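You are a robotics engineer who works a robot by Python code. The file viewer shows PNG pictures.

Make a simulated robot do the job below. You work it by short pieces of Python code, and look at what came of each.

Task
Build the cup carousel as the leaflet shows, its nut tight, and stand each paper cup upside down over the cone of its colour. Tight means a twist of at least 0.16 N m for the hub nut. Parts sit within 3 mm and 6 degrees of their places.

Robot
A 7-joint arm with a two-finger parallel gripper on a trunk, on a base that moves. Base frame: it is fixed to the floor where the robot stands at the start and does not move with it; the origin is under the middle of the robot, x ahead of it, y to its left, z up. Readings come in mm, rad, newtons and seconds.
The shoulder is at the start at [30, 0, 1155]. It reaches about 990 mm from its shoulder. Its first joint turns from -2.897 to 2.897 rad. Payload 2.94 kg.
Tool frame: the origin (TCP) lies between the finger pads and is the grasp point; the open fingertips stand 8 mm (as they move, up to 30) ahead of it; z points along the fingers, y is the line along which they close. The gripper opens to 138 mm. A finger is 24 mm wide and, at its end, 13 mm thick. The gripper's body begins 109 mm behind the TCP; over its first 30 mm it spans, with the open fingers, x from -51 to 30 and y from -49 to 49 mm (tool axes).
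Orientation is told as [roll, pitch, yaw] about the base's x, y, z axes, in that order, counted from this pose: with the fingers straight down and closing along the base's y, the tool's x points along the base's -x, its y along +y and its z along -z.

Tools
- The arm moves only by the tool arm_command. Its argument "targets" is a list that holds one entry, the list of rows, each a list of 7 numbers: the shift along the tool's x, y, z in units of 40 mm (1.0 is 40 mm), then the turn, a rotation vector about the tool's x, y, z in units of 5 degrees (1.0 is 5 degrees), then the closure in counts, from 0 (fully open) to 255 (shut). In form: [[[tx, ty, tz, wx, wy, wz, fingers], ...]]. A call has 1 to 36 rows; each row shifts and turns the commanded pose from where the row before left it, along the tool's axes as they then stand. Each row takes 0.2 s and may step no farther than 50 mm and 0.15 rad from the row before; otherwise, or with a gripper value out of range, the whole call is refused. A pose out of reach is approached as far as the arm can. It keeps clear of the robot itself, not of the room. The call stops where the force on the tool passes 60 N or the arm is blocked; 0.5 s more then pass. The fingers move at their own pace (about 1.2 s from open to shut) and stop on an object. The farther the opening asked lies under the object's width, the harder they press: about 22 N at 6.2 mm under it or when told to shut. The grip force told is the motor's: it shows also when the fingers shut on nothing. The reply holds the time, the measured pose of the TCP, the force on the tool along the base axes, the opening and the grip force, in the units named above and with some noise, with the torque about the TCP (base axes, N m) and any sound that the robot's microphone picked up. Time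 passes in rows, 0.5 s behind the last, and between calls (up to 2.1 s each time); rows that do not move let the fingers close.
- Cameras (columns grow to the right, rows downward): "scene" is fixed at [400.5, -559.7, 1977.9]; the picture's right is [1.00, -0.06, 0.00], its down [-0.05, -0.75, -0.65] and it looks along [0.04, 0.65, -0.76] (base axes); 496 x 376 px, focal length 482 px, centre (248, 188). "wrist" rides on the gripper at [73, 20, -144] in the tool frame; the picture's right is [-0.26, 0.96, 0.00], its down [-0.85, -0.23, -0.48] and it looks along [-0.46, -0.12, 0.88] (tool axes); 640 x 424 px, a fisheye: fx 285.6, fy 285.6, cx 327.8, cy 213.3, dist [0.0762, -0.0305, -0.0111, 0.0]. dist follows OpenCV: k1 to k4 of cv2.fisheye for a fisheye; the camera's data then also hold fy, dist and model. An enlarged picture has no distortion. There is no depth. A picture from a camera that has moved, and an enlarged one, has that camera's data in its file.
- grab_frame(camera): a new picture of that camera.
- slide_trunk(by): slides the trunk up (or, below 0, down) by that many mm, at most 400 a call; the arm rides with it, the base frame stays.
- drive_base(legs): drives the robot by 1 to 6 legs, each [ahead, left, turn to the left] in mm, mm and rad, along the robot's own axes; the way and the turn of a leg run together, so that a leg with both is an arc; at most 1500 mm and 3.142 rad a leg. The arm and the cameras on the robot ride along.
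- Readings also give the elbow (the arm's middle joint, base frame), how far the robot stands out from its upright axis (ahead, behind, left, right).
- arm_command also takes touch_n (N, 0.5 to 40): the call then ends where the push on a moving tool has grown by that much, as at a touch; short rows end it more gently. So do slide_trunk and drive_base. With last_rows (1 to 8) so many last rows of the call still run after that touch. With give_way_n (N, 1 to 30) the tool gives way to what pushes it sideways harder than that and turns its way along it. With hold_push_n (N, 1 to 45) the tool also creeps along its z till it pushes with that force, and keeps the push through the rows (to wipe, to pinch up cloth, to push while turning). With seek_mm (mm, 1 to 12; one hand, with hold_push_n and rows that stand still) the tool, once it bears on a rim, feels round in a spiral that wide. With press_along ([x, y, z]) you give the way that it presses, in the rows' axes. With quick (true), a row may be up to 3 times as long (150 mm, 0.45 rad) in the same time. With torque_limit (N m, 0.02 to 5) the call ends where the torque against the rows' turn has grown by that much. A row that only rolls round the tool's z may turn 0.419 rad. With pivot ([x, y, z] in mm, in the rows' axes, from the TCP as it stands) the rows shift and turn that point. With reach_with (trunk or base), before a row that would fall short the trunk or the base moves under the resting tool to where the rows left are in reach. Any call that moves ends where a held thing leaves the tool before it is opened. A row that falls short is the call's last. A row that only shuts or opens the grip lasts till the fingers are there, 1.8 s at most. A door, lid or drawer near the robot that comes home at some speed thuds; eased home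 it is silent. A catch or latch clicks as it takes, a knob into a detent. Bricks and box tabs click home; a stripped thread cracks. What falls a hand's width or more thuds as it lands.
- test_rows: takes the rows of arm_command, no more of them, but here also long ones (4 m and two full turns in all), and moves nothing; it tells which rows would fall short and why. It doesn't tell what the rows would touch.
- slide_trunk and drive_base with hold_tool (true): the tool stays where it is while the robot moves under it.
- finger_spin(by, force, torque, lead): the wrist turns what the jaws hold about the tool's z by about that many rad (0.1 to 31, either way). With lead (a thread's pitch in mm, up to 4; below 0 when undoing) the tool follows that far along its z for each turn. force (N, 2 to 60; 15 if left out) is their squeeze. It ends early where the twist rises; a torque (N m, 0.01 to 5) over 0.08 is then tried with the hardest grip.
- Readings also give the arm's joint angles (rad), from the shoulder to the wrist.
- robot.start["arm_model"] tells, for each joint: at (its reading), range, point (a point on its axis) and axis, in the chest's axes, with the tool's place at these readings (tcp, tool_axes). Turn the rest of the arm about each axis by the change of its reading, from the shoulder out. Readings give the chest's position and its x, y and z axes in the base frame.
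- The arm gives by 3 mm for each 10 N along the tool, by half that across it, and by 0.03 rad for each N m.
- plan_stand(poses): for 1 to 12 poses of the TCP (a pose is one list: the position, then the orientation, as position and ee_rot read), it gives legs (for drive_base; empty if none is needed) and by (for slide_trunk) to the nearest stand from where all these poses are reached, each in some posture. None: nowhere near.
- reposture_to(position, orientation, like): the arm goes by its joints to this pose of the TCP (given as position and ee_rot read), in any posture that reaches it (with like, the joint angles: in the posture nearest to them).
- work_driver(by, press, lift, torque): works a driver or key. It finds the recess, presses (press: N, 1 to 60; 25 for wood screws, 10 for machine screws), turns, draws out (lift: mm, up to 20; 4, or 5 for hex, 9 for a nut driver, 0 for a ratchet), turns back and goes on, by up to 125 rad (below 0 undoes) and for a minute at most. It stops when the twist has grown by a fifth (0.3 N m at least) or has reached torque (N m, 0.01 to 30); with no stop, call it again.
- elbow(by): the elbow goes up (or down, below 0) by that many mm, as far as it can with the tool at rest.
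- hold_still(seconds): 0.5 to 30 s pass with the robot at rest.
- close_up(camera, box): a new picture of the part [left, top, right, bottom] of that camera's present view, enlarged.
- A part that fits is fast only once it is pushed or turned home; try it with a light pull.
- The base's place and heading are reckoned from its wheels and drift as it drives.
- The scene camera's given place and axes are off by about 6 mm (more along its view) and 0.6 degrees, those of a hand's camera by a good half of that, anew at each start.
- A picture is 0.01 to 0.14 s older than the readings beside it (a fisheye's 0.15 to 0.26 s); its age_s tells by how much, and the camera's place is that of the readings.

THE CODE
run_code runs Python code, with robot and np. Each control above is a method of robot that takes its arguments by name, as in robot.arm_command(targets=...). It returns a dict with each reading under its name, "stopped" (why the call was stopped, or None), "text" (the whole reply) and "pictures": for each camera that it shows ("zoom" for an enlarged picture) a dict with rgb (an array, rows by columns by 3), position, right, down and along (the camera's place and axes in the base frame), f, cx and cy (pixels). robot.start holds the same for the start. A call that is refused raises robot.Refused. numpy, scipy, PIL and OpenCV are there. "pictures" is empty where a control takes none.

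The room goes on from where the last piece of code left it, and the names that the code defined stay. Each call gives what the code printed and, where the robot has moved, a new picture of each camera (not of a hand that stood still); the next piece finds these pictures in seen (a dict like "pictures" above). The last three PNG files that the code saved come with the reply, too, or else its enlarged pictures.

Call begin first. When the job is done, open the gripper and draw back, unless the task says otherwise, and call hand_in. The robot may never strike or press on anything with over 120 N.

Request:
begin()

```text
The code runs in /workdir/runs/start0.
t: 0.0
position: [173.4, 396.0, 1106.8]
ee_rot: [0.001, 0.002, 0.0]
wrist_force: [0.3, 0.2, 0.2]
ft_torque: [0.01, 0.01, 0.0]
opening: 137.9
finger_force: 0.2
joint angles: [-0.979, 0.169, 0.272, 1.869, -0.051, 1.108, 1.271]
elbow: [72.0, 80.4, 1505.0]
trunk travel left (down, up): [-375.0, 79.0]
robot x, y, heading: [0.2, -1.2, 0.003]
stands out: [283.0, 283.0, 489.0, 283.0]
chest position: [1.0, 1.1, 1154.5]
chest axes: [[1.0, 0.0, 0.0], [0.0, 1.0, 0.0], [0.0, 0.0, 1.0]]
at 0 s; pictures: scene, wrist
```

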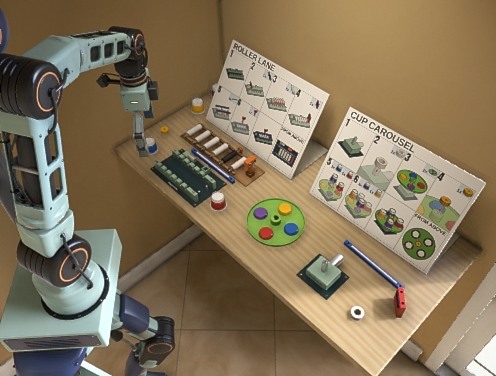

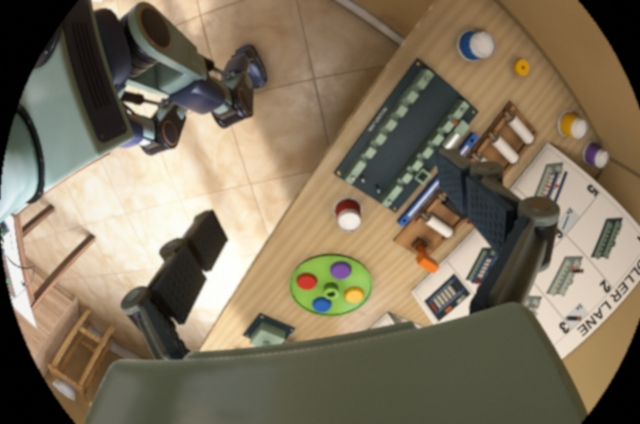

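```python
from PIL import Image
print({k:(v if k!='pictures' and k!='text' else None) for k,v in robot.start.items()})
for k,p in robot.start['pictures'].items(): print(k,{a:b for a,b in p.items() if a!='rgb'})
def save(p,n): Image.fromarray(np.asarray(p['rgb']).astype(np.uint8)).save(n)
r=robot.close_up(camera='scene',box=[305,100,490,280]); print(r['text']); save(r['pictures']['zoom'],'a.png')
r=robot.close_up(camera='scene',box=[235,185,420,335]); save(r['pictures']['zoom'],'b.png')
r=robot.close_up(camera='scene',box=[110,80,290,230]); save(r['pictures']['zoom'],'c.png')
```

```text
{'stopped': None, 'text': None, 't': 0.0, 'position': [173.4, 396.0, 1106.8], 'ee_rot': [0.001, 0.002, 0.0], 'wrist_force': [0.3, 0.2, 0.2], 'ft_torque': [0.01, 0.01, 0.0], 'opening': 137.9, 'finger_force': 0.2, 'joint angles': [-0.979, 0.169, 0.272, 1.869, -0.051, 1.108, 1.271], 'elbow': [72.0, 80.4, 1505.0], 'trunk travel left (down, up)': [-375.0, 79.0], 'robot x, y, heading': [0.2, -1.2, 0.003], 'stands out': [283.0, 283.0, 489.0, 283.0], 'chest position': [1.0, 1.1, 1154.5], 'chest axes': [[1.0, 0.0, 0.0], [0.0, 1.0, 0.0], [0.0, 0.0, 1.0]], 'pictures': None, 'arm_model': {'at': [-0.97948, 0.16982, 0.27245, 1.8689, -0.05131, 1.10898, 1.27112], 'range': [[-2.86234, 2.86234], [-1.46608, 2.05949], [-2.56563, 2.56563], [0.03491, 2.56563], [-2.86234, 2.86234], [-2.00713, 2.00713], [-3.00197, 3.00197]], 'point': [[30.0, 0.0, -140.0], [30.0, 0.0, 0.0], [40.2, 15.2, 106.4], [74.4, 82.6, 349.3], [110.2, 192.4, 330.0], [173.2, 396.0, 224.1], [173.3, 396.1, 154.1]], 'axis': [[0.0, 0.0, -1.0], [-0.8302, 0.5575, 0.0], [0.0942, 0.1403, 0.9856], [-0.9474, 0.3169, 0.0455], [0.2648, 0.8555, -0.4451], [-0.9554, 0.2954, -0.0005], [0.0006, 0.0005, -1.0]], 'slides': [False, False, False, False, False, False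, False], 'tcp': [173.4, 396.1, -47.9], 'tool_axes': [[-1.0, 0.0003, -0.0006], [0.0003, 1.0, 0.0005], [0.0006, 0.0005, -1.0]]}}
scene {'position': array([ 400.5, -559.7, 1977.9]), 'right': array([ 0.9981, -0.0612,  0.    ]), 'down': array([-0.0463, -0.7544, -0.6548]), 'along': array([ 0.0401,  0.6536, -0.7558]), 'f': 481.5, 'cx': 248.0, 'cy': 188.0, 'age_s': 0.044}
wrist {'position': array([ 100.5,  417.2, 1251.5]), 'right': array([ 2.610e-01,  9.653e-01, -3.000e-04]), 'down': array([ 0.8483, -0.2292,  0.4772]), 'along': array([ 0.4606, -0.1248, -0.8788]), 'f': 285.6, 'cx': 327.8, 'cy': 213.3, 'fy': 285.6, 'dist': array([ 0.0762, -0.0305, -0.0111,  0.    ]), 'model': 'fisheye', 'age_s': 0.251}
2.09 times; it has an f, cx and cy of its own
at 0 s; pictures: a.png, b.png, c.png
```

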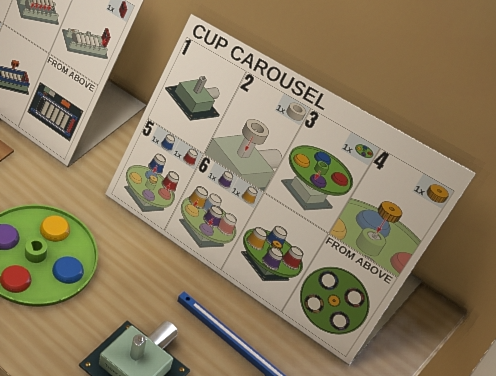

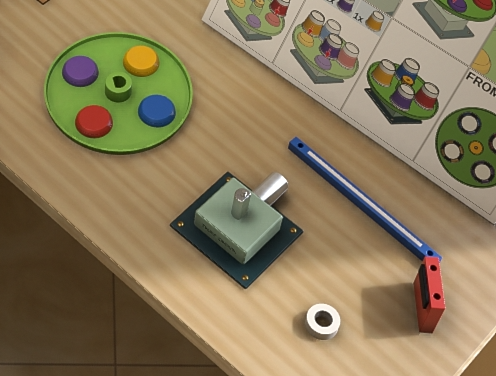

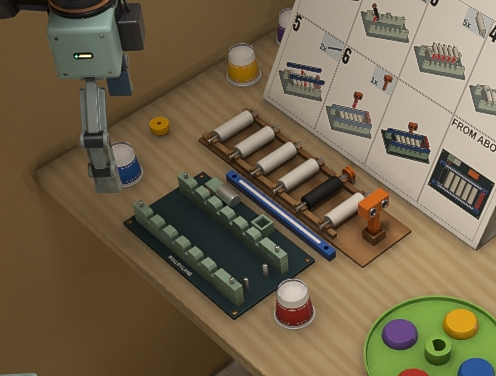

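```python
def zoom(cam,box,n=None):
    r=robot.close_up(camera=cam,box=box); p=r['pictures']['zoom']
    if n: save(p,n)
    return p
def zoom2(cam,box,n,s=2):
    p=zoom(cam,box)
    im=Image.fromarray(np.asarray(p['rgb']).astype(np.uint8)); im=im.resize((im.width*s,im.height*s),Image.LANCZOS); im.save(n); return p
zoom2('scene',[325,115,415,185],'a.png')
zoom2('scene',[385,160,475,230],'b.png')
zoom2('scene',[305,155,405,235],'c.png')
```

```text
at 0 s; pictures: a.png, b.png, c.png
```

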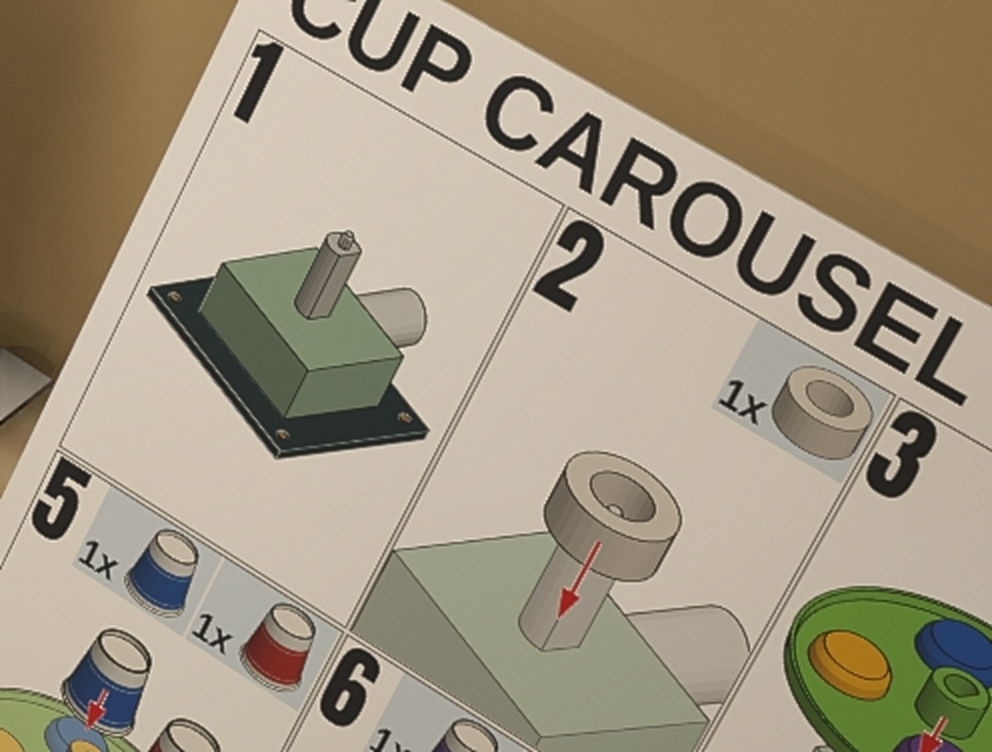

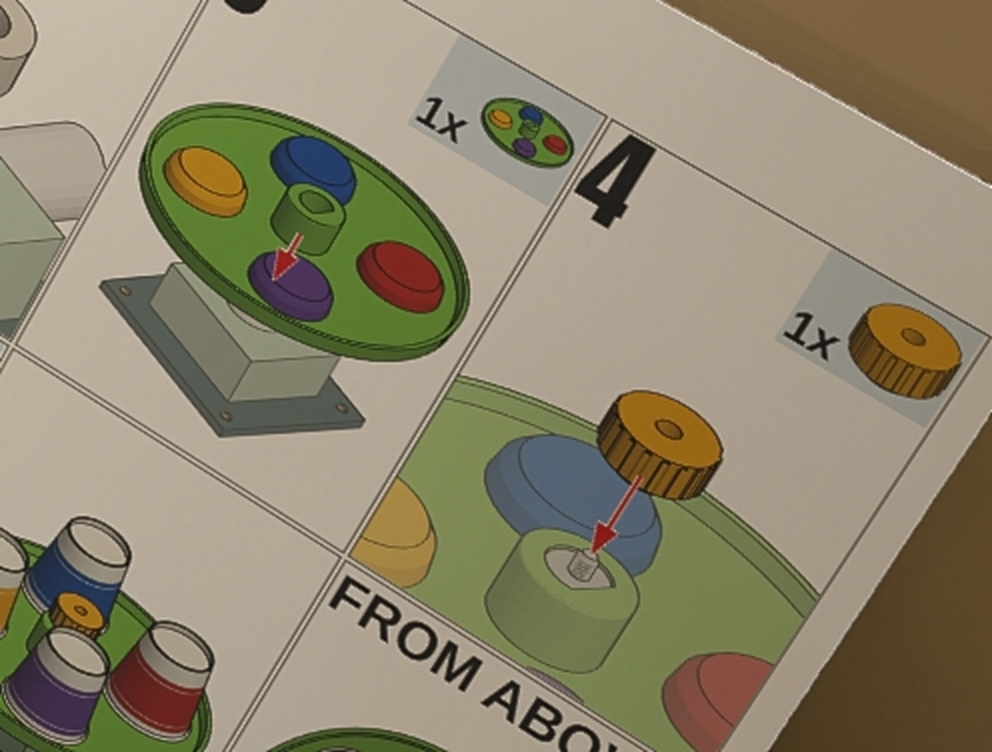

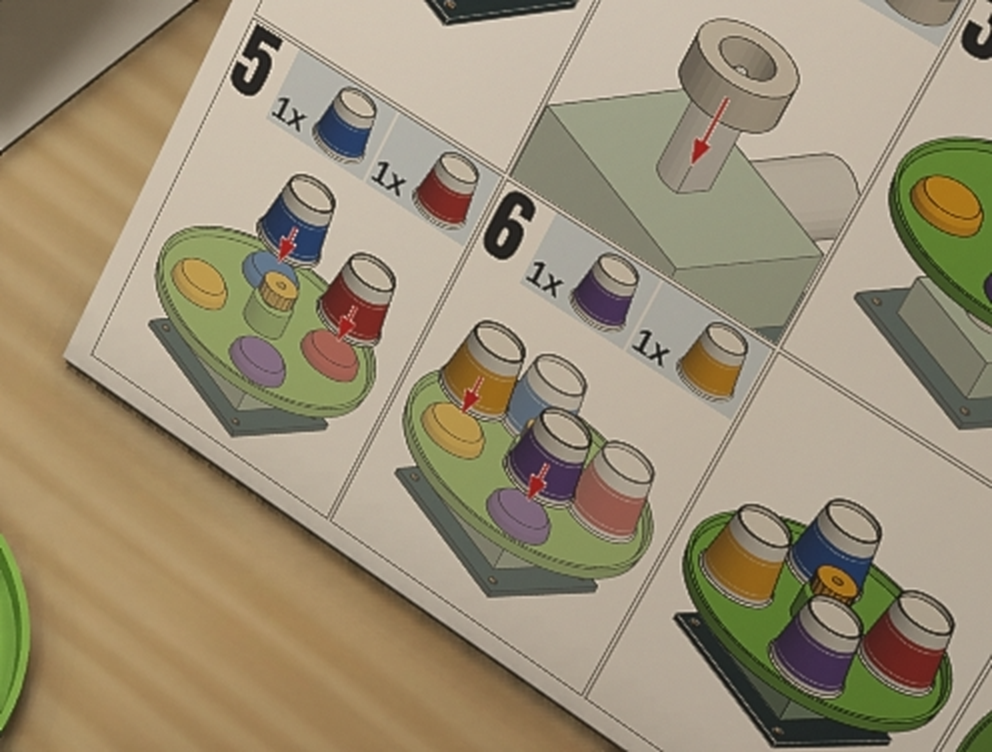

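```python
zoom2('scene',[290,240,375,325],'a.png')
zoom2('scene',[240,190,320,255],'b.png')
zoom2('scene',[385,210,465,275],'c.png')
```

```text
at 0 s; pictures: a.png, b.png, c.png
```

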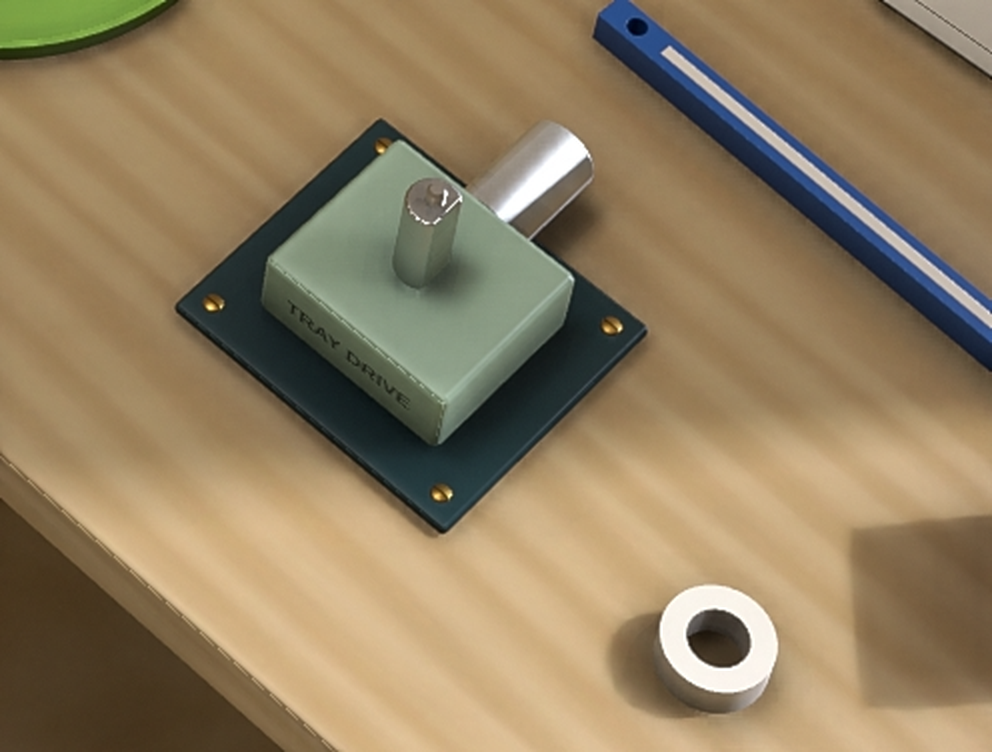

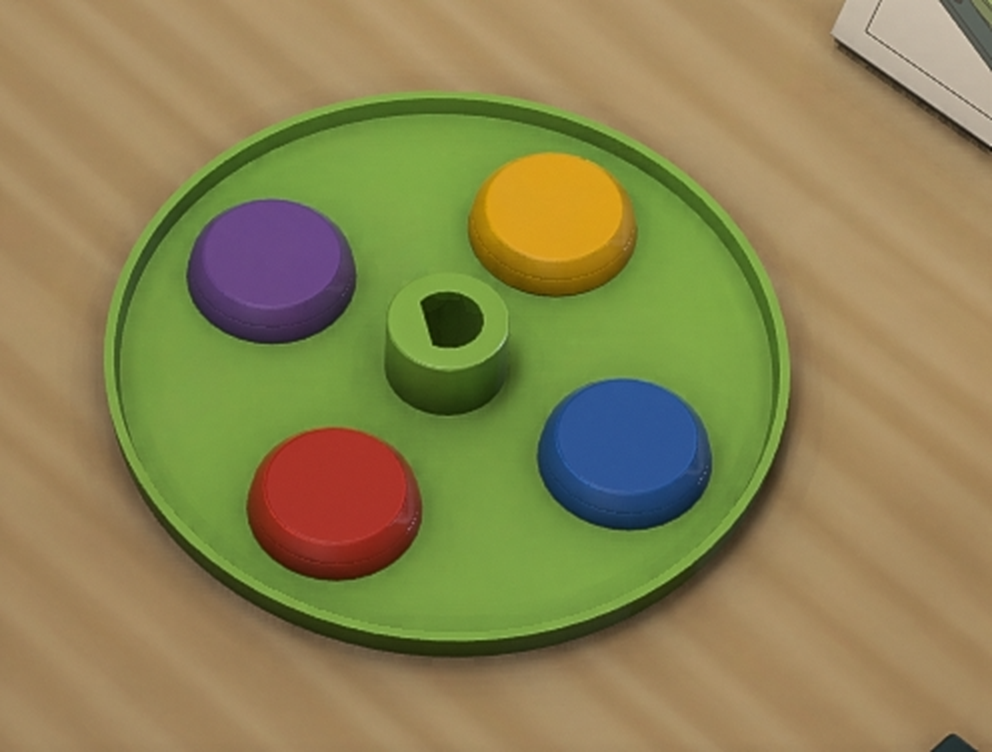

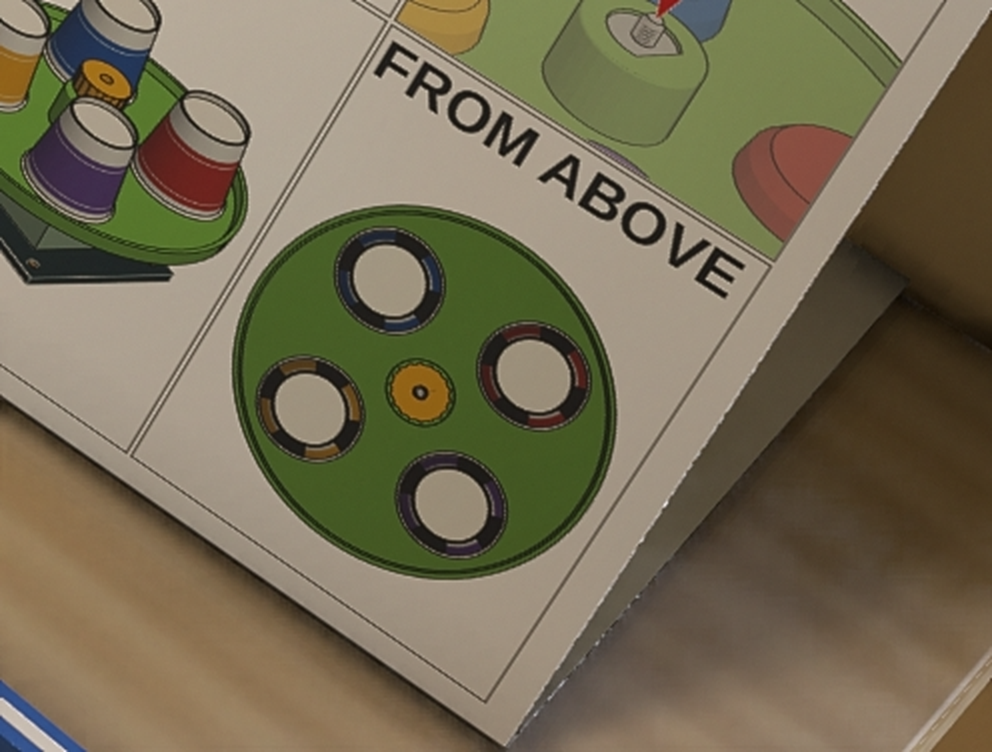

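```python
import cv2
from scipy.spatial.transform import Rotation as Rot
def ray(p,u,v):
    if p.get('model')=='fisheye':
        K=np.array([[p['f'],0,p['cx']],[0,p.get('fy',p['f']),p['cy']],[0,0,1]])
        xd=(u-p['cx'])/p['f']; yd=(v-p['cy'])/p['f']; td=np.hypot(xd,yd); k=p['dist']; t=td
        for i in range(30):
            f=t*(1+k[0]*t**2+k[1]*t**4+k[2]*t**6+k[3]*t**8)-td
            df=1+3*k[0]*t**2+5*k[1]*t**4+7*k[2]*t**6+9*k[3]*t**8
            t-=f/df
        s=np.sin(t)/max(td,1e-9); c=np.array([xd*s,yd*s,np.cos(t)])
    else:
        c=np.array([(u-p['cx'])/p['f'],(v-p['cy'])/p['f'],1.])
    d=c[0]*np.array(p['right'])+c[1]*np.array(p['down'])+c[2]*np.array(p['along'])
    return np.array(p['position'],float),d/np.linalg.norm(d)
def proj(p,X):
    d=np.array(X,float)-np.array(p['position'])
    c=np.array([d@p['right'],d@p['down'],d@p['along']])
    if p.get('model')=='fisheye':
        r=np.hypot(c[0],c[1]); t=np.arctan2(r,c[2]); k=p['dist']
        td=t*(1+k[0]*t**2+k[1]*t**4+k[2]*t**6+k[3]*t**8)
        return np.array([p['cx']+p['f']*td*c[0]/r,p['cy']+p['f']*td*c[1]/r])
    return np.array([p['cx']+p['f']*c[0]/c[2],p['cy']+p['f']*c[1]/c[2]])
def onz(p,u,v,z):
    o,d=ray(p,u,v); return o+d*(z-o[2])/d[2]
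def tri(*obs):
    A=np.zeros((3,3));b=np.zeros(3);rs=[]
    for p,u,v in obs:
        o,d=ray(p,u,v); M=np.eye(3)-np.outer(d,d); A+=M;b+=M@o;rs.append((o,M))
    X=np.linalg.solve(A,b)
    return X.round(1),[round(float(np.linalg.norm(M@(X-o))),1) for o,M in rs]
S0=robot.start['pictures']['scene'];W0=robot.start['pictures']['wrist']
for n,s,w in [('redcup top',(218.5,196),(348,220)),('red',(265,232),(307,282)),('blue',(290.5,228),(322,305)),('yel',(285,208.5),(355,296)),('pur',(260.5,212.5),(341,270)),('nut',(164,129),(522,67)),('bluecup',(151,141),(482,45)),('ycup',(197,101),(579,128))]:
    print(n,tri((S0,*s),(W0,*w)))
print(zoom2('wrist',[440,10,630,190],'a.png')['f'])
zoom2('wrist',[230,180,420,360],'b.png')
zoom2('scene',[130,80,230,160],'c.png')
```

```text
redcup top (array([357.2, 393.9, 829.8]), [14.2, 14.2])
red (array([495.2, 272. , 801.1]), [10.3, 10.3])
blue (array([573.9, 282.9, 798.9]), [10.3, 10.3])
yel (array([567.1, 361. , 796.1]), [9.4, 9.4])
pur (array([487.5, 349.3, 795.3]), [11.5, 11.5])
nut (array([164.4, 769.1, 778.9]), [13.5, 13.5])
bluecup (array([123.8, 666.7, 819.2]), [17.9, 17.9])
ycup (array([291.6, 912.4, 787.5]), [9.8, 9.8])
310.8
at 0 s; pictures: a.png, b.png, c.png
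```

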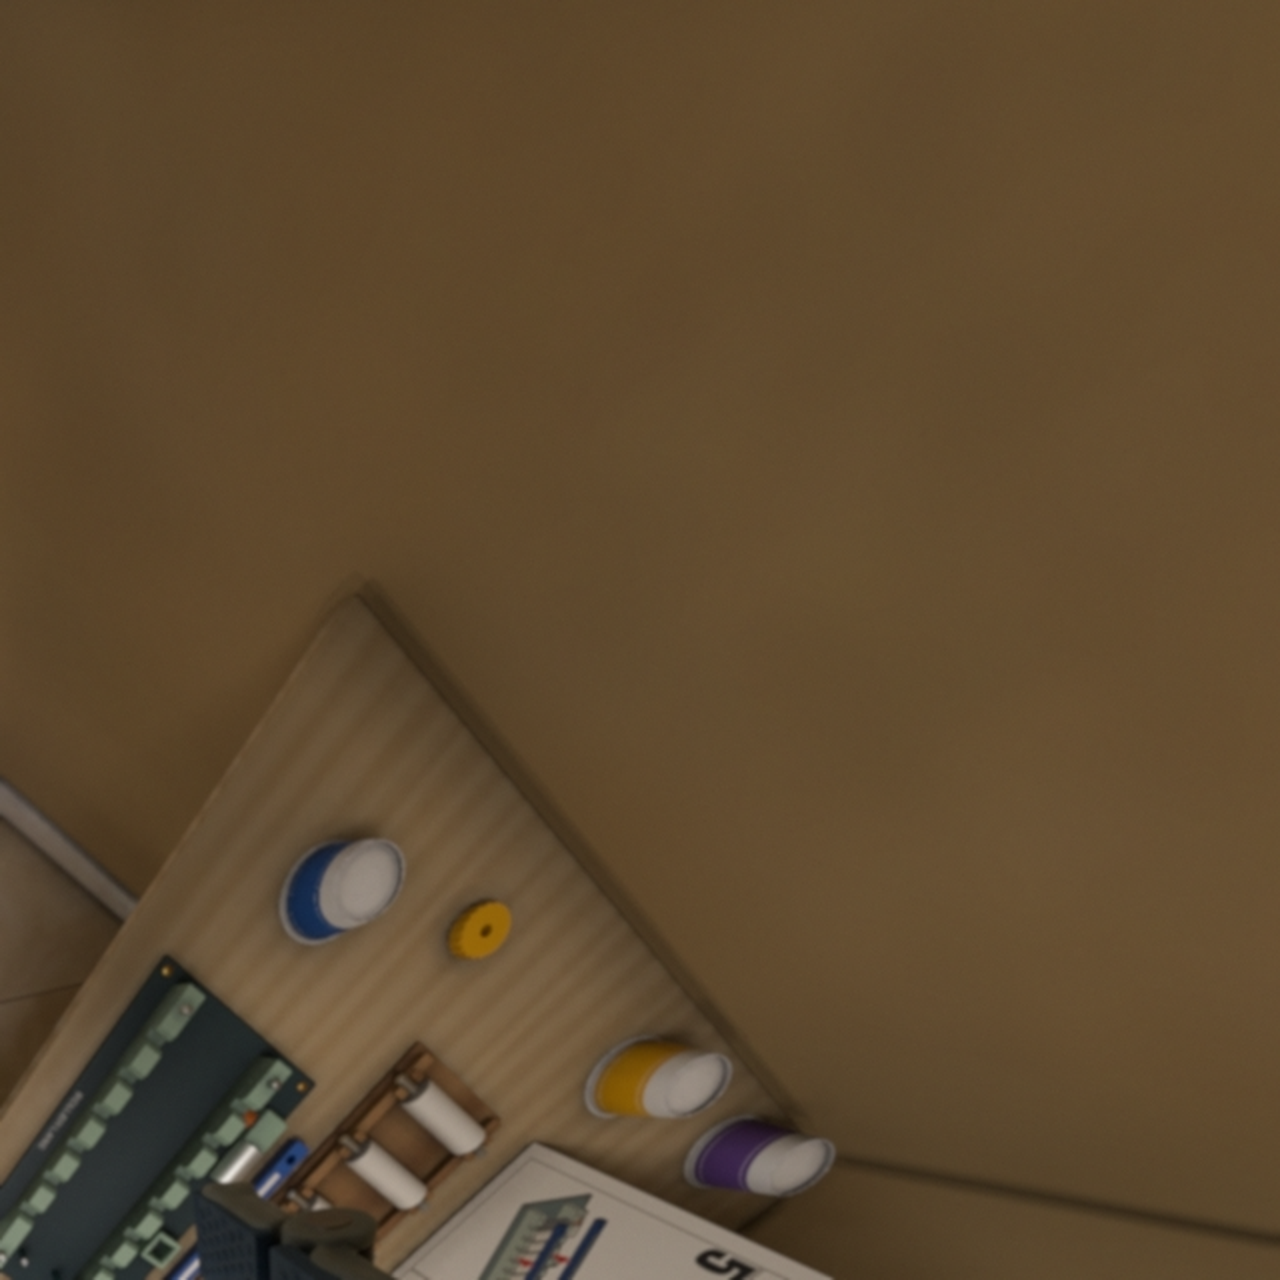

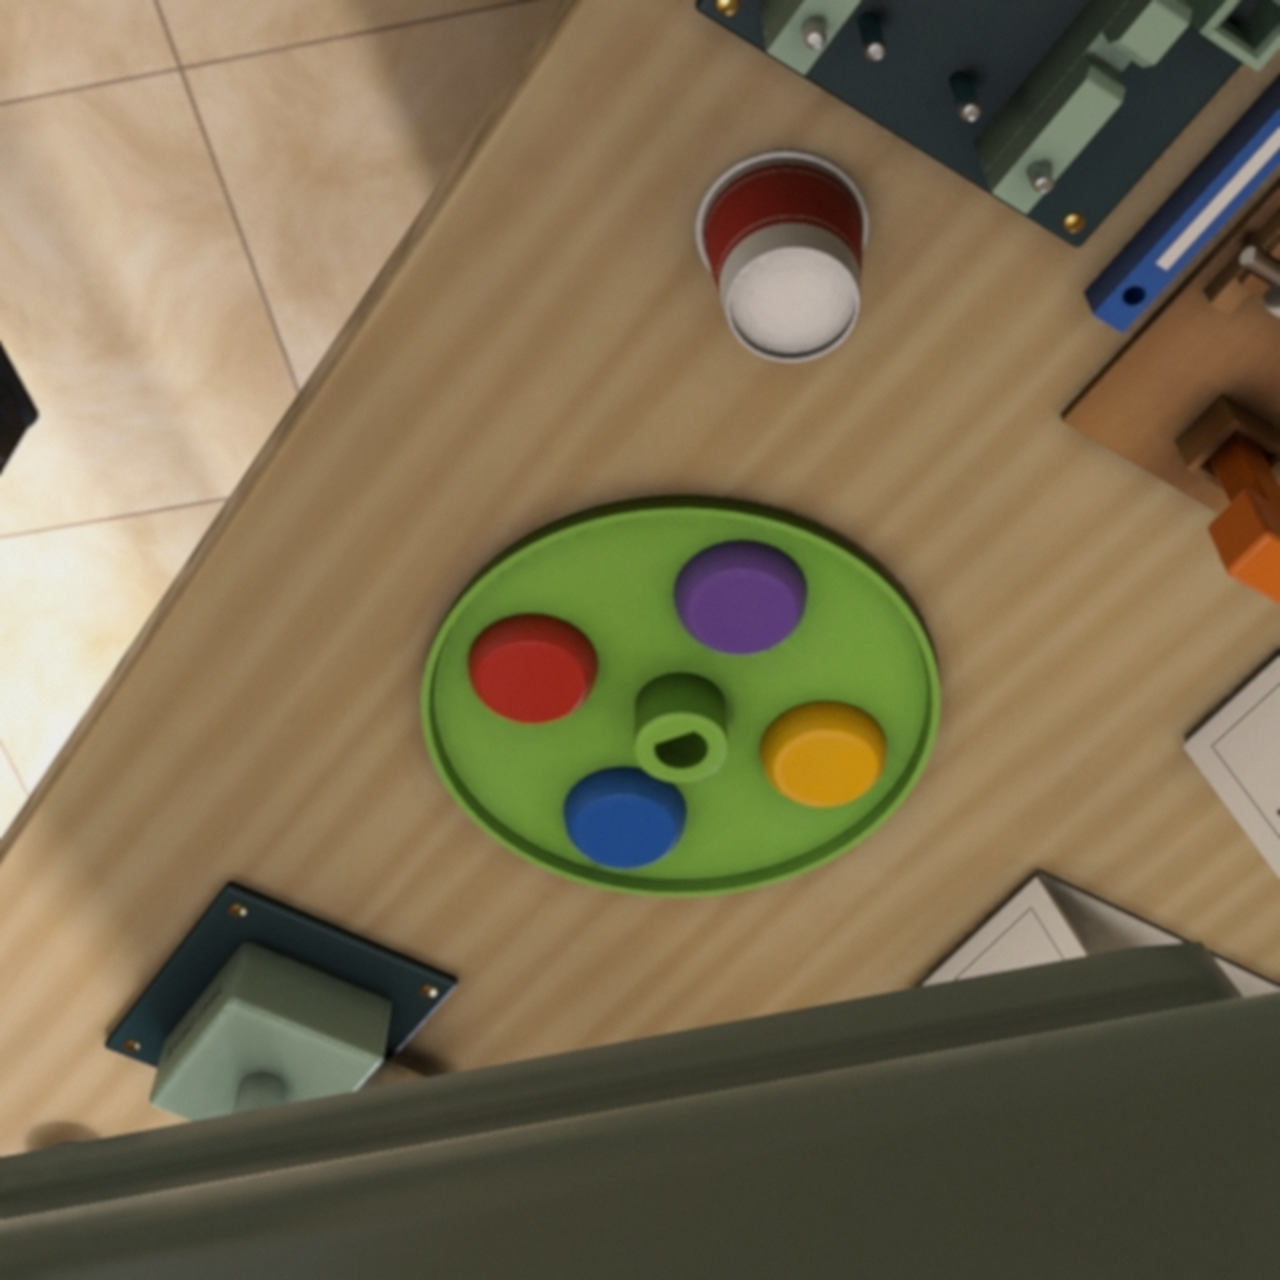

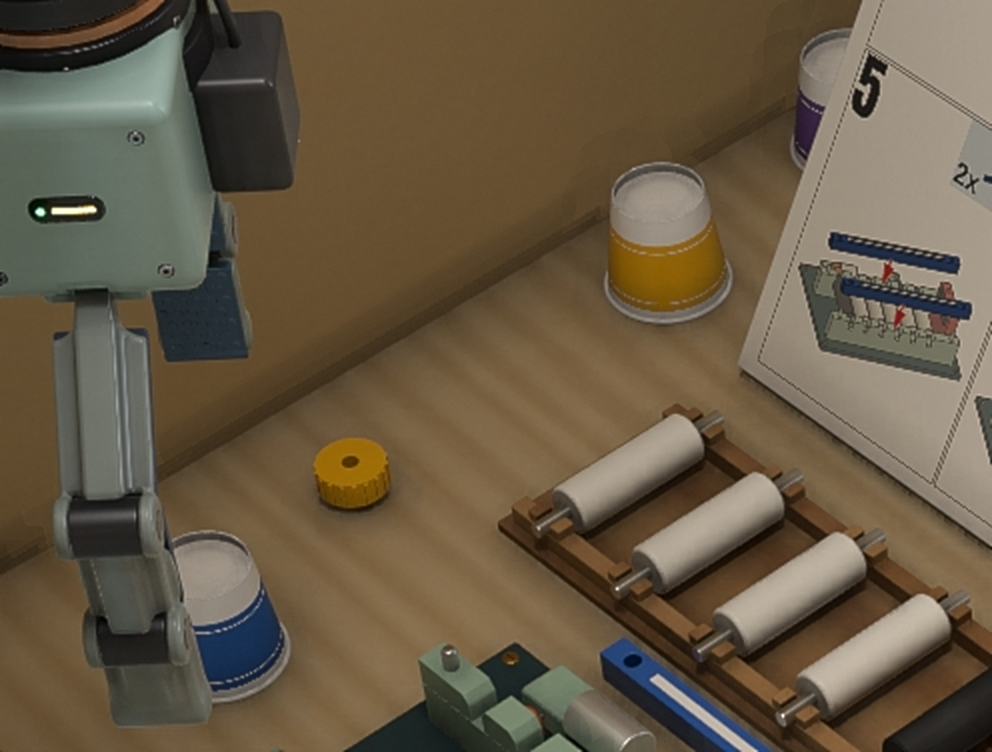

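```python
zt=770
for n,uv in dict(FL=(117,149),FR=(375,376),BR=(485,250),BL=(218,87),lf1L=(204,118),lf1R=(299,178),lf2L=(309,194),lf2R=(427,275),spacer=(357,314),base=(324,277),plat=(276,222),nut=(164,131),bcup=(151,149),rcup=(219,206),ycup=(198,109),pcup=(215,95),red=(401,313)).items():
    print(n,onz(S0,*uv,zt).round(0))
for n,uv in dict(nut=(521,68),bcup=(470,46),rcup=(348,208),ycup=(568,124),pcup=(592,153),plat=(331,283)).items():
    print(n,onz(W0,*uv,zt).round(0))
import inspect
print([m for m in dir(robot) if not m.startswith('_')])
```

```text
FL [  9. 697. 770.]
FR [ 741. -150.  770.]
BR [1156.  197.  770.]
BL [ 376. 1033.  770.]
lf1L [319. 846. 770.]
lf1R [639. 519. 770.]
lf2L [663. 447. 770.]
lf2R [957. 124. 770.]
spacer [731.  17. 770.]
base [661. 135. 770.]
plat [543. 339. 770.]
nut [172. 782. 770.]
bcup [130. 690. 770.]
rcup [367. 414. 770.]
ycup [296. 900. 770.]
pcup [363. 983. 770.]
red [851.  12. 770.]
nut [157. 761. 770.]
bcup [108. 661. 770.]
rcup [352. 389. 770.]
ycup [280. 881. 770.]
pcup [359. 970. 770.]
plat [527. 309. 770.]
['Refused', 'start']
at 0 s; pictures: none, as the robot has not moved
```

```python
R0=np.diag([-1.,1,-1])
def Rof(e): return Rot.from_euler('xyz',e).as_matrix()@R0
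def eof(R): return Rot.from_matrix(R@R0.T).as_euler('xyz')
st={'r':robot.start,'g':0}
def upd(r):
    if 'position' in r: st['r']=r
    return r
def P(): return np.array(st['r']['position'],float)
def RR(): return Rof(st['r']['ee_rot'])
def show(r=None):
    r=r or st['r']
    print('pos',r['position'],'rot',r['ee_rot'],'F',r['wrist_force'],'T',r['ft_torque'],'open',r['opening'],'ff',r['finger_force'],'stop',r['stopped'])
def mkrows(p0,Ra,p1,Rb,g,step=25,astep=0.1,n=None):
    p0=np.array(p0,float);p1=np.array(p1,float)
    w=Rot.from_matrix(Ra.T@Rb).as_rotvec()
    if n is None: n=int(max(1,np.ceil(np.linalg.norm(p1-p0)/step),np.ceil(np.linalg.norm(w)/astep)))
    rows=[];R=Ra.copy()
    for i in range(n):
        t=R.T@((p1-p0)/n)
        rows.append([float(x) for x in list(t/40)+list(w/n/np.radians(5))]+[g])
        R=R@Rot.from_rotvec(w/n).as_matrix()
    return rows
def go(p=None,R=None,g=None,step=25,astep=0.1,quiet=False,test=True,**kw):
    if g is not None: st['g']=g
    p=P() if p is None else np.array(p,float); R=RR() if R is None else R
    rows=mkrows(P(),RR(),p,R,st['g'],step,astep)
    for i in range(0,len(rows),36):
        r=upd(robot.arm_command(targets=[rows[i:i+36]],**kw))
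        if r['stopped']: break
    if not quiet or r['stopped']: show()
    return r
def test(p,R):
    r=robot.test_rows(targets=[mkrows(P(),RR(),p,R,st['g'],50,0.15)[:36]]); return r['text']
def Rdown(yaw): return Rof([0,0,yaw])
print(test([400,50,1107],Rdown(0.2)))
r=go([330,250,1107],Rdown(0.3)); print(r['text']); print(r.keys())
```

```text
every row is in reach
pos [329.7, 249.3, 1107.1] rot [-0.003, 0.0, 0.295] F [-0.5, 0.2, -0.2] T [-0.02, -0.03, -0.01] open 137.9 ff 0.0 stop None
t: 2.4
position: [329.7, 249.3, 1107.1]
ee_rot: [-0.003, 0.0, 0.295]
wrist_force: [-0.5, 0.2, -0.2]
ft_torque: [-0.02, -0.03, -0.01]
opening: 137.9
finger_force: 0.0
joint angles: [-0.628, 0.082, 0.072, 1.965, -0.009, 1.096, 0.408]
elbow: [79.7, 37.9, 1511.2]
joints allow a turn about the tool's z of: [2.618, -3.316]
trunk travel left (down, up): [-375.0, 79.0]
robot x, y, heading: [0.2, -1.2, 0.003]
stands out: [383.0, 283.0, 341.0, 283.0]
chest position: [0.9, 1.2, 1154.5]
chest axes: [[1.0, 0.0, 0.0001], [0.0, 1.0, -0.0001], [-0.0001, 0.0001, 1.0]]
dict_keys(['stopped', 'text', 't', 'position', 'ee_rot', 'wrist_force', 'ft_torque', 'opening', 'finger_force', 'joint angles', 'elbow', "joints allow a turn about the tool's z of", 'trunk travel left (down, up)', 'robot x, y, heading', 'stands out', 'chest position', 'chest axes', 'pictures'])
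at 2 s; pictures: scene, wrist
```

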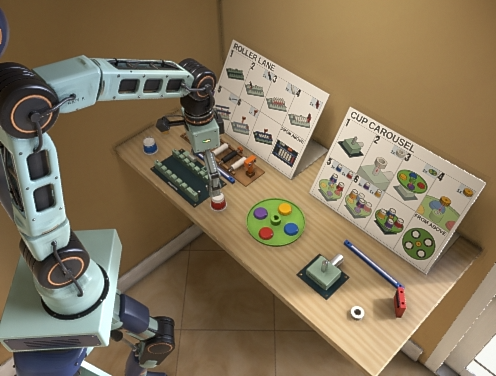

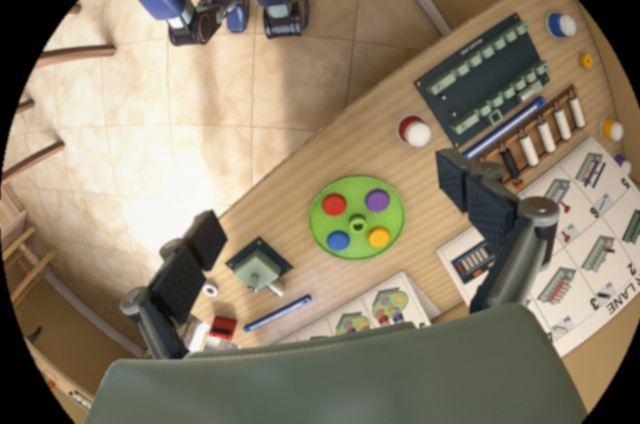

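```python
W1=seen['wrist']
U=np.array([.757,.654,0]);V=np.array([-.654,.757,0])
def uv(X): return np.array([X@U,X@V,X[2]]).round(0)
for n,a,b in [('red',(307,282),(333.5,205)),('yel',(355,296),(378,238)),('nut',(522,67),(587,61)),('rlcorner',(335,174),(413,82)),('rlcorner2',(417,58),(516,13)),('leafcorner',(412,291),(437,247)),('leafL',(550,142),(590,137))]:
    X,e=tri((W0,*a),(W1,*b)); print(n,X,e,uv(X))
r=go([400,0,1107],Rdown(0))
```

```text
red [485.9 265.2 796. ] [2.3, 2.3] [ 541. -117.  796.]
yel [556.4 354.6 793.2] [2.4, 2.4] [653. -95. 793.]
nut [151.6 743.  798. ] [0.6, 0.6] [601. 463. 798.]
rlcorner [267.  382.  795.3] [3.1, 3.1] [452. 115. 795.]
rlcorner2 [114.3 555.6 792.5] [0.0, 0.0] [450. 346. 792.]
leafcorner [575.  480.7 796.5] [3.4, 3.4] [750. -12. 796.]
leafL [305.8 817.7 779.4] [1.9, 1.9] [766. 419. 779.]
pos [399.5, 0.9, 1107.2] rot [0.01, 0.001, 0.007] F [0.4, 0.0, -0.7] T [-0.03, -0.03, 0.02] open 137.9 ff 0.1 stop None
at 5 s; pictures: scene, wrist
```

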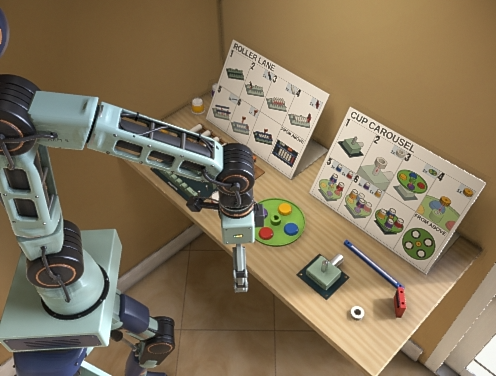

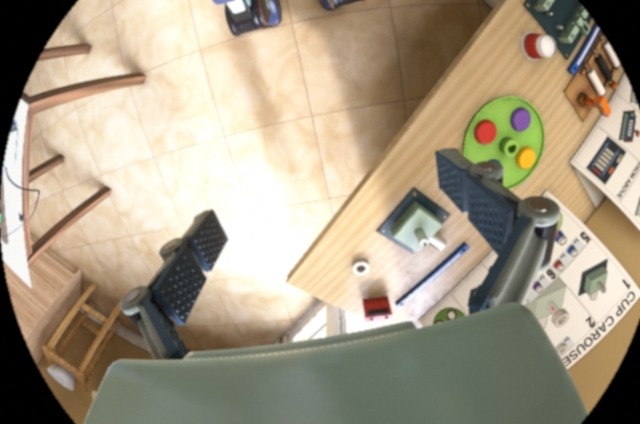

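```python
W2=seen['wrist']
for n,a,b in [('red',(333.5,205),(486,131)),('yel',(378,238),(526,159)),('spacer',(211,290),(361,268)),('basecorner',(225,264),(376,229))]:
    X,e=tri((W1,*a),(W2,*b)); print(n,X,e,uv(X))
for p,pt in [(W2,(287,280)),(W2,(400,130)),(W2,(480,26)),(W1,(300,147)),(W1,(440,42)),(W0,(200,347)),(W0,(400,45))]:
    X=onz(p,*pt,785); print(X.round(0),uv(X))
```

```text
red [475.4 262.8 810.2] [1.3, 1.3] [ 532. -112.  810.]
yel [543.8 349.3 808. ] [0.5, 0.5] [640. -91. 808.]
spacer [699.1  -3.5 805.7] [1.4, 1.4] [ 527. -460.  806.]
basecorner [621.3  42.6 801.3] [3.5, 3.5] [ 498. -374.  801.]
[ 706. -166.  785.] [ 426. -588.  785.]
[449. 117. 785.] [ 417. -205.  785.]
[300. 289. 785.] [416.  23. 785.]
[382. 204. 785.] [422. -96. 785.]
[195. 422. 785.] [423. 192. 785.]
[ 680. -130.  785.] [ 430. -543.  785.]
[ 89. 535. 785.] [418. 347. 785.]
at 5 s; pictures: none, as the robot has not moved
```

```python
r=upd(robot.drive_base(legs=[[0,0,0.709],[80,10,0]])); print(r['text'])
```

```text
t: 8.2
position: [358.9, 317.6, 1107.3]
ee_rot: [0.004, 0.0, 0.707]
wrist_force: [-0.4, -0.1, -0.5]
ft_torque: [0.03, 0.03, 0.0]
opening: 137.9
finger_force: 0.1
joint angles: [-0.25, 0.031, -0.255, 2.028, 0.016, 1.084, -0.021]
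elbow: [109.6, 109.8, 1512.6]
trunk travel left (down, up): [-375.0, 79.0]
robot x, y, heading: [51.6, 57.6, 0.701]
stands out: [452.0, 283.0, 301.0, 283.0]
chest position: [52.9, 58.0, 1154.9]
chest axes: [[0.766, 0.6429, -0.0003], [-0.6429, 0.766, 0.0], [0.0002, 0.0002, 1.0]]
at 8 s; pictures: scene, wrist
```

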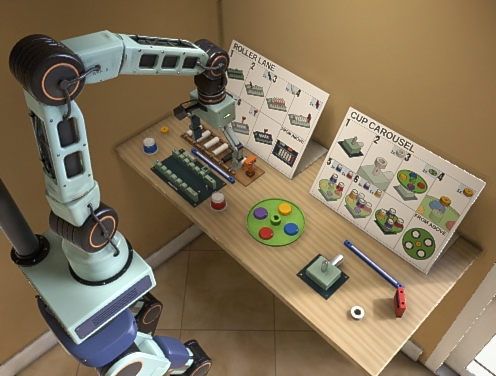

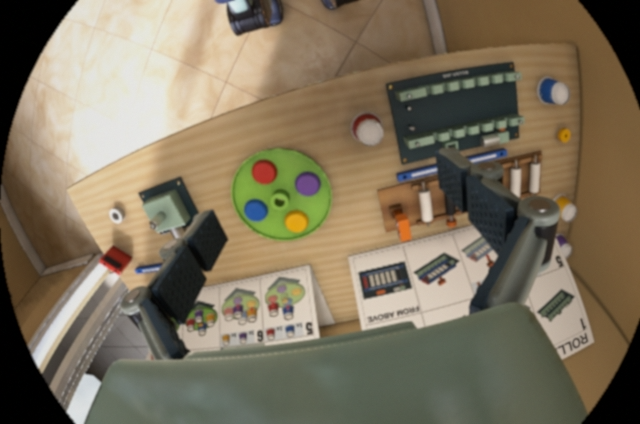

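```python
for n,p,y in [('spacer',[699,-3,830],0),('spacerhi',[699,-3,980],0),('shaft',[650,110,1020],0),('nut',[152,743,830],1.3),('nuthi',[152,743,950],1.3)]:
    print(n,test(p,Rdown(y)))
r=go([600,110,1000],Rdown(0.1)); print(r['joint angles'])
```

```text
spacer every row is in reach
spacerhi every row is in reach
shaft every row is in reach
nut every row is in reach
nuthi every row is in reach
pos [598.2, 110.5, 999.0] rot [0.001, 0.002, 0.105] F [0.0, -0.8, -0.8] T [-0.02, -0.01, 0.01] open 137.9 ff 0.1 stop None
[0.307, 0.595, -0.457, 1.625, 0.302, 0.995, -0.269]
at 11 s; pictures: scene, wrist
```

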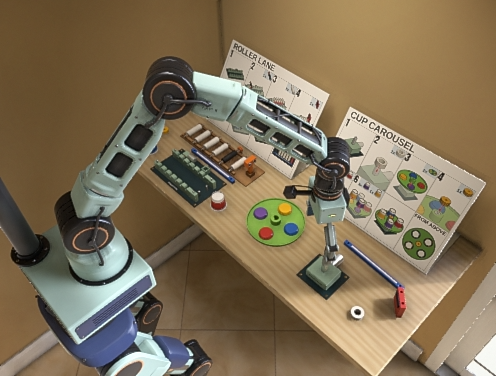

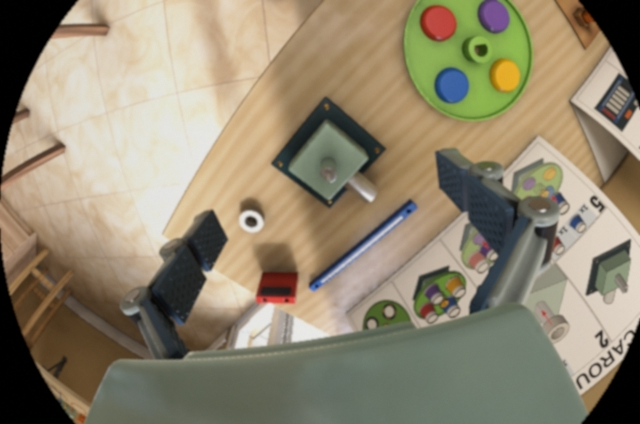

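```python
def snap(cam='wrist'):
    r=robot.grab_frame(camera=cam); return r['pictures'][cam]
def zat(X,half=40,n=None,cam='wrist',ref=None):
    p=ref or snap(cam)
    c=proj(p,X); W=p['rgb'].shape[1];H=p['rgb'].shape[0]
    l=int(round(np.clip(c[0]-half,0,W-2*half)));t=int(round(np.clip(c[1]-half,0,H-2*half)))
    z=zoom(cam,[l,t,l+2*half,t+2*half],n); return z
r=robot.grab_frame(camera='wrist'); print(r.keys())
z=zoom('wrist',[265,90,395,220],'a.png'); print({a:b for a,b in z.items() if a!='rgb'},z['rgb'].shape)
z=zoom('wrist',[305,145,355,195],'b.png'); print({a:b for a,b in z.items() if a!='rgb'},z['rgb'].shape)
z=zoom('wrist',[400,0,540,130],'c.png')
```

```text
dict_keys(['stopped', 'text', 'taken', 'pictures'])
{'position': array([ 525.2,  122.5, 1144.2]), 'right': array([0.1597, 0.9872, 0.0023]), 'down': array([ 0.8692, -0.1418,  0.4737]), 'along': array([ 0.468 , -0.0737, -0.8806]), 'f': 1316.7, 'cx': 308.6, 'cy': 608.1, 'age_s': 0.249} (640, 640, 3)
{'position': array([ 525.2,  122.5, 1144.2]), 'right': array([0.1597, 0.9872, 0.0023]), 'down': array([ 0.8692, -0.1418,  0.4737]), 'along': array([ 0.468 , -0.0737, -0.8806]), 'f': 2387.5, 'cx': 301.2, 'cy': 687.3, 'age_s': 0.249} (640, 640, 3)
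at 11 s; pictures: a.png, b.png, c.png
```

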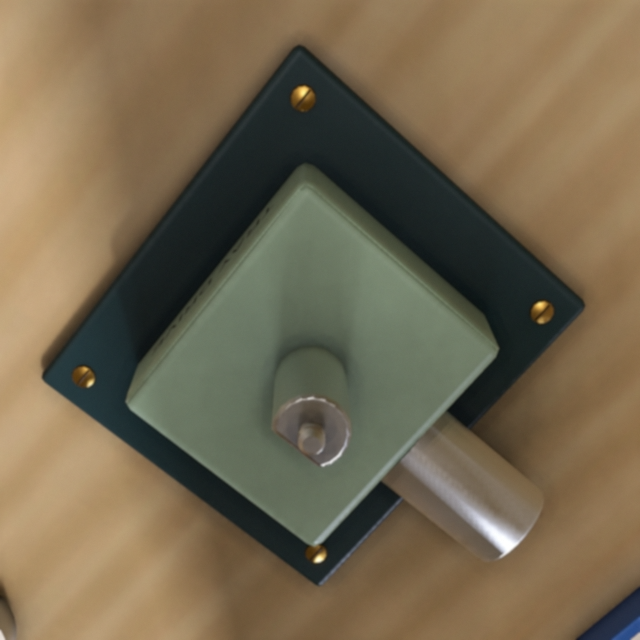

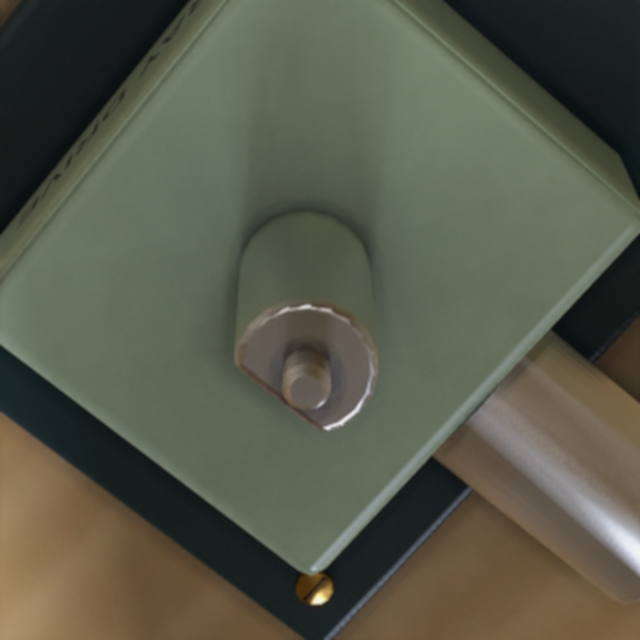

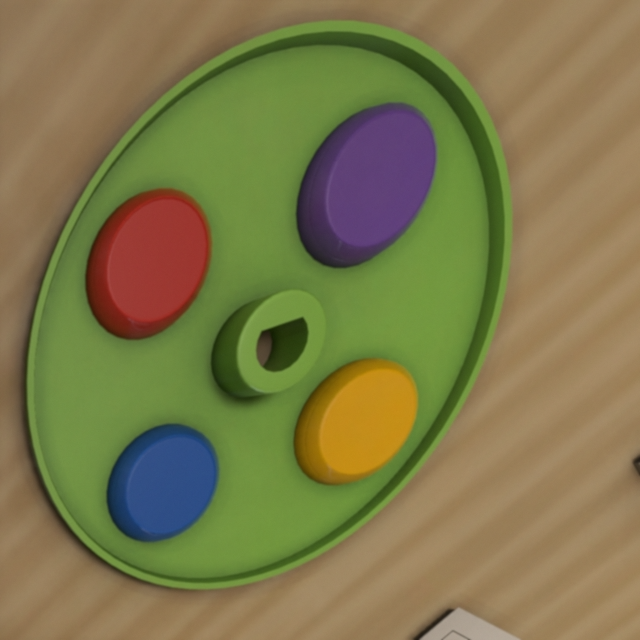

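```python
Bc=np.array([645,105,810.])
views=[]
def record(targets):
    r=upd(robot.hold_still(seconds=0.5))
    w=snap()
    d=dict(p=P(),R=RR(),w=w,z={})
    for n,(X,h) in targets.items():
        d['z'][n]=zat(X,h,ref=w)
    return d
T={'base':(Bc,80),'plat':(np.array([510,307,810.]),80),'sp':(np.array([699,-3,800.]),40)}
views.append(record(T))
for p,y in [([640,100,960],0.7),([640,90,960],1.4),([650,80,980],2.1),([600,160,1000],0.9),([630,110,950],0.0),([630,130,960],-0.7),([640,120,980],-1.4),([690,60,1000],-0.2)]:
    r=go(p,Rdown(y))
    if r['stopped']: break
    views.append(record(T))
def mosaic(ims,n,cols=3,s=420):
    rows=(len(ims)+cols-1)//cols
    M=np.zeros((rows*s,cols*s,3),np.uint8)
    for i,a in enumerate(ims):
        M[i//cols*s:(i//cols+1)*s,i%cols*s:(i%cols+1)*s]=cv2.resize(np.asarray(a).astype(np.uint8),(s,s),interpolation=cv2.INTER_AREA)
    Image.fromarray(M).save(n)
mosaic([v['z']['base']['rgb'] for v in views],'a.png')
```

```text
pos [641.9, 97.4, 961.3] rot [-0.002, 0.007, 0.696] F [0.0, -0.6, 0.5] T [0.0, 0.0, 0.0] open 137.9 ff 0.0 stop None
pos [639.5, 91.6, 959.6] rot [0.002, -0.003, 1.403] F [-0.2, -0.6, 0.9] T [-0.03, 0.01, 0.02] open 137.9 ff 0.0 stop None
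pos [649.9, 80.7, 980.5] rot [0.002, 0.002, 2.098] F [0.1, 0.4, 0.1] T [-0.02, 0.01, 0.0] open 137.9 ff 0.0 stop None
pos [599.7, 157.4, 999.0] rot [0.004, -0.004, 0.903] F [0.3, 0.5, -0.6] T [0.0, 0.02, -0.04] open 137.9 ff 0.1 stop None
pos [629.5, 111.0, 951.6] rot [-0.003, 0.002, 0.001] F [0.4, -0.9, -0.6] T [0.03, 0.01, -0.01] open 137.9 ff 0.0 stop None
pos [631.3, 131.3, 959.9] rot [-0.001, 0.0, -0.698] F [-0.3, 0.0, 0.4] T [0.01, 0.0, 0.0] open 137.9 ff 0.1 stop None
pos [638.3, 119.3, 980.3] rot [0.0, 0.001, -1.4] F [0.2, -0.9, 0.7] T [-0.01, 0.02, -0.01] open 137.9 ff 0.0 stop None
pos [691.1, 60.0, 999.1] rot [-0.002, 0.0, -0.204] F [0.3, -0.3, 0.2] T [-0.02, 0.0, 0.02] open 137.9 ff 0.0 stop None
at 33 s; pictures: scene, wrist, a.png
```

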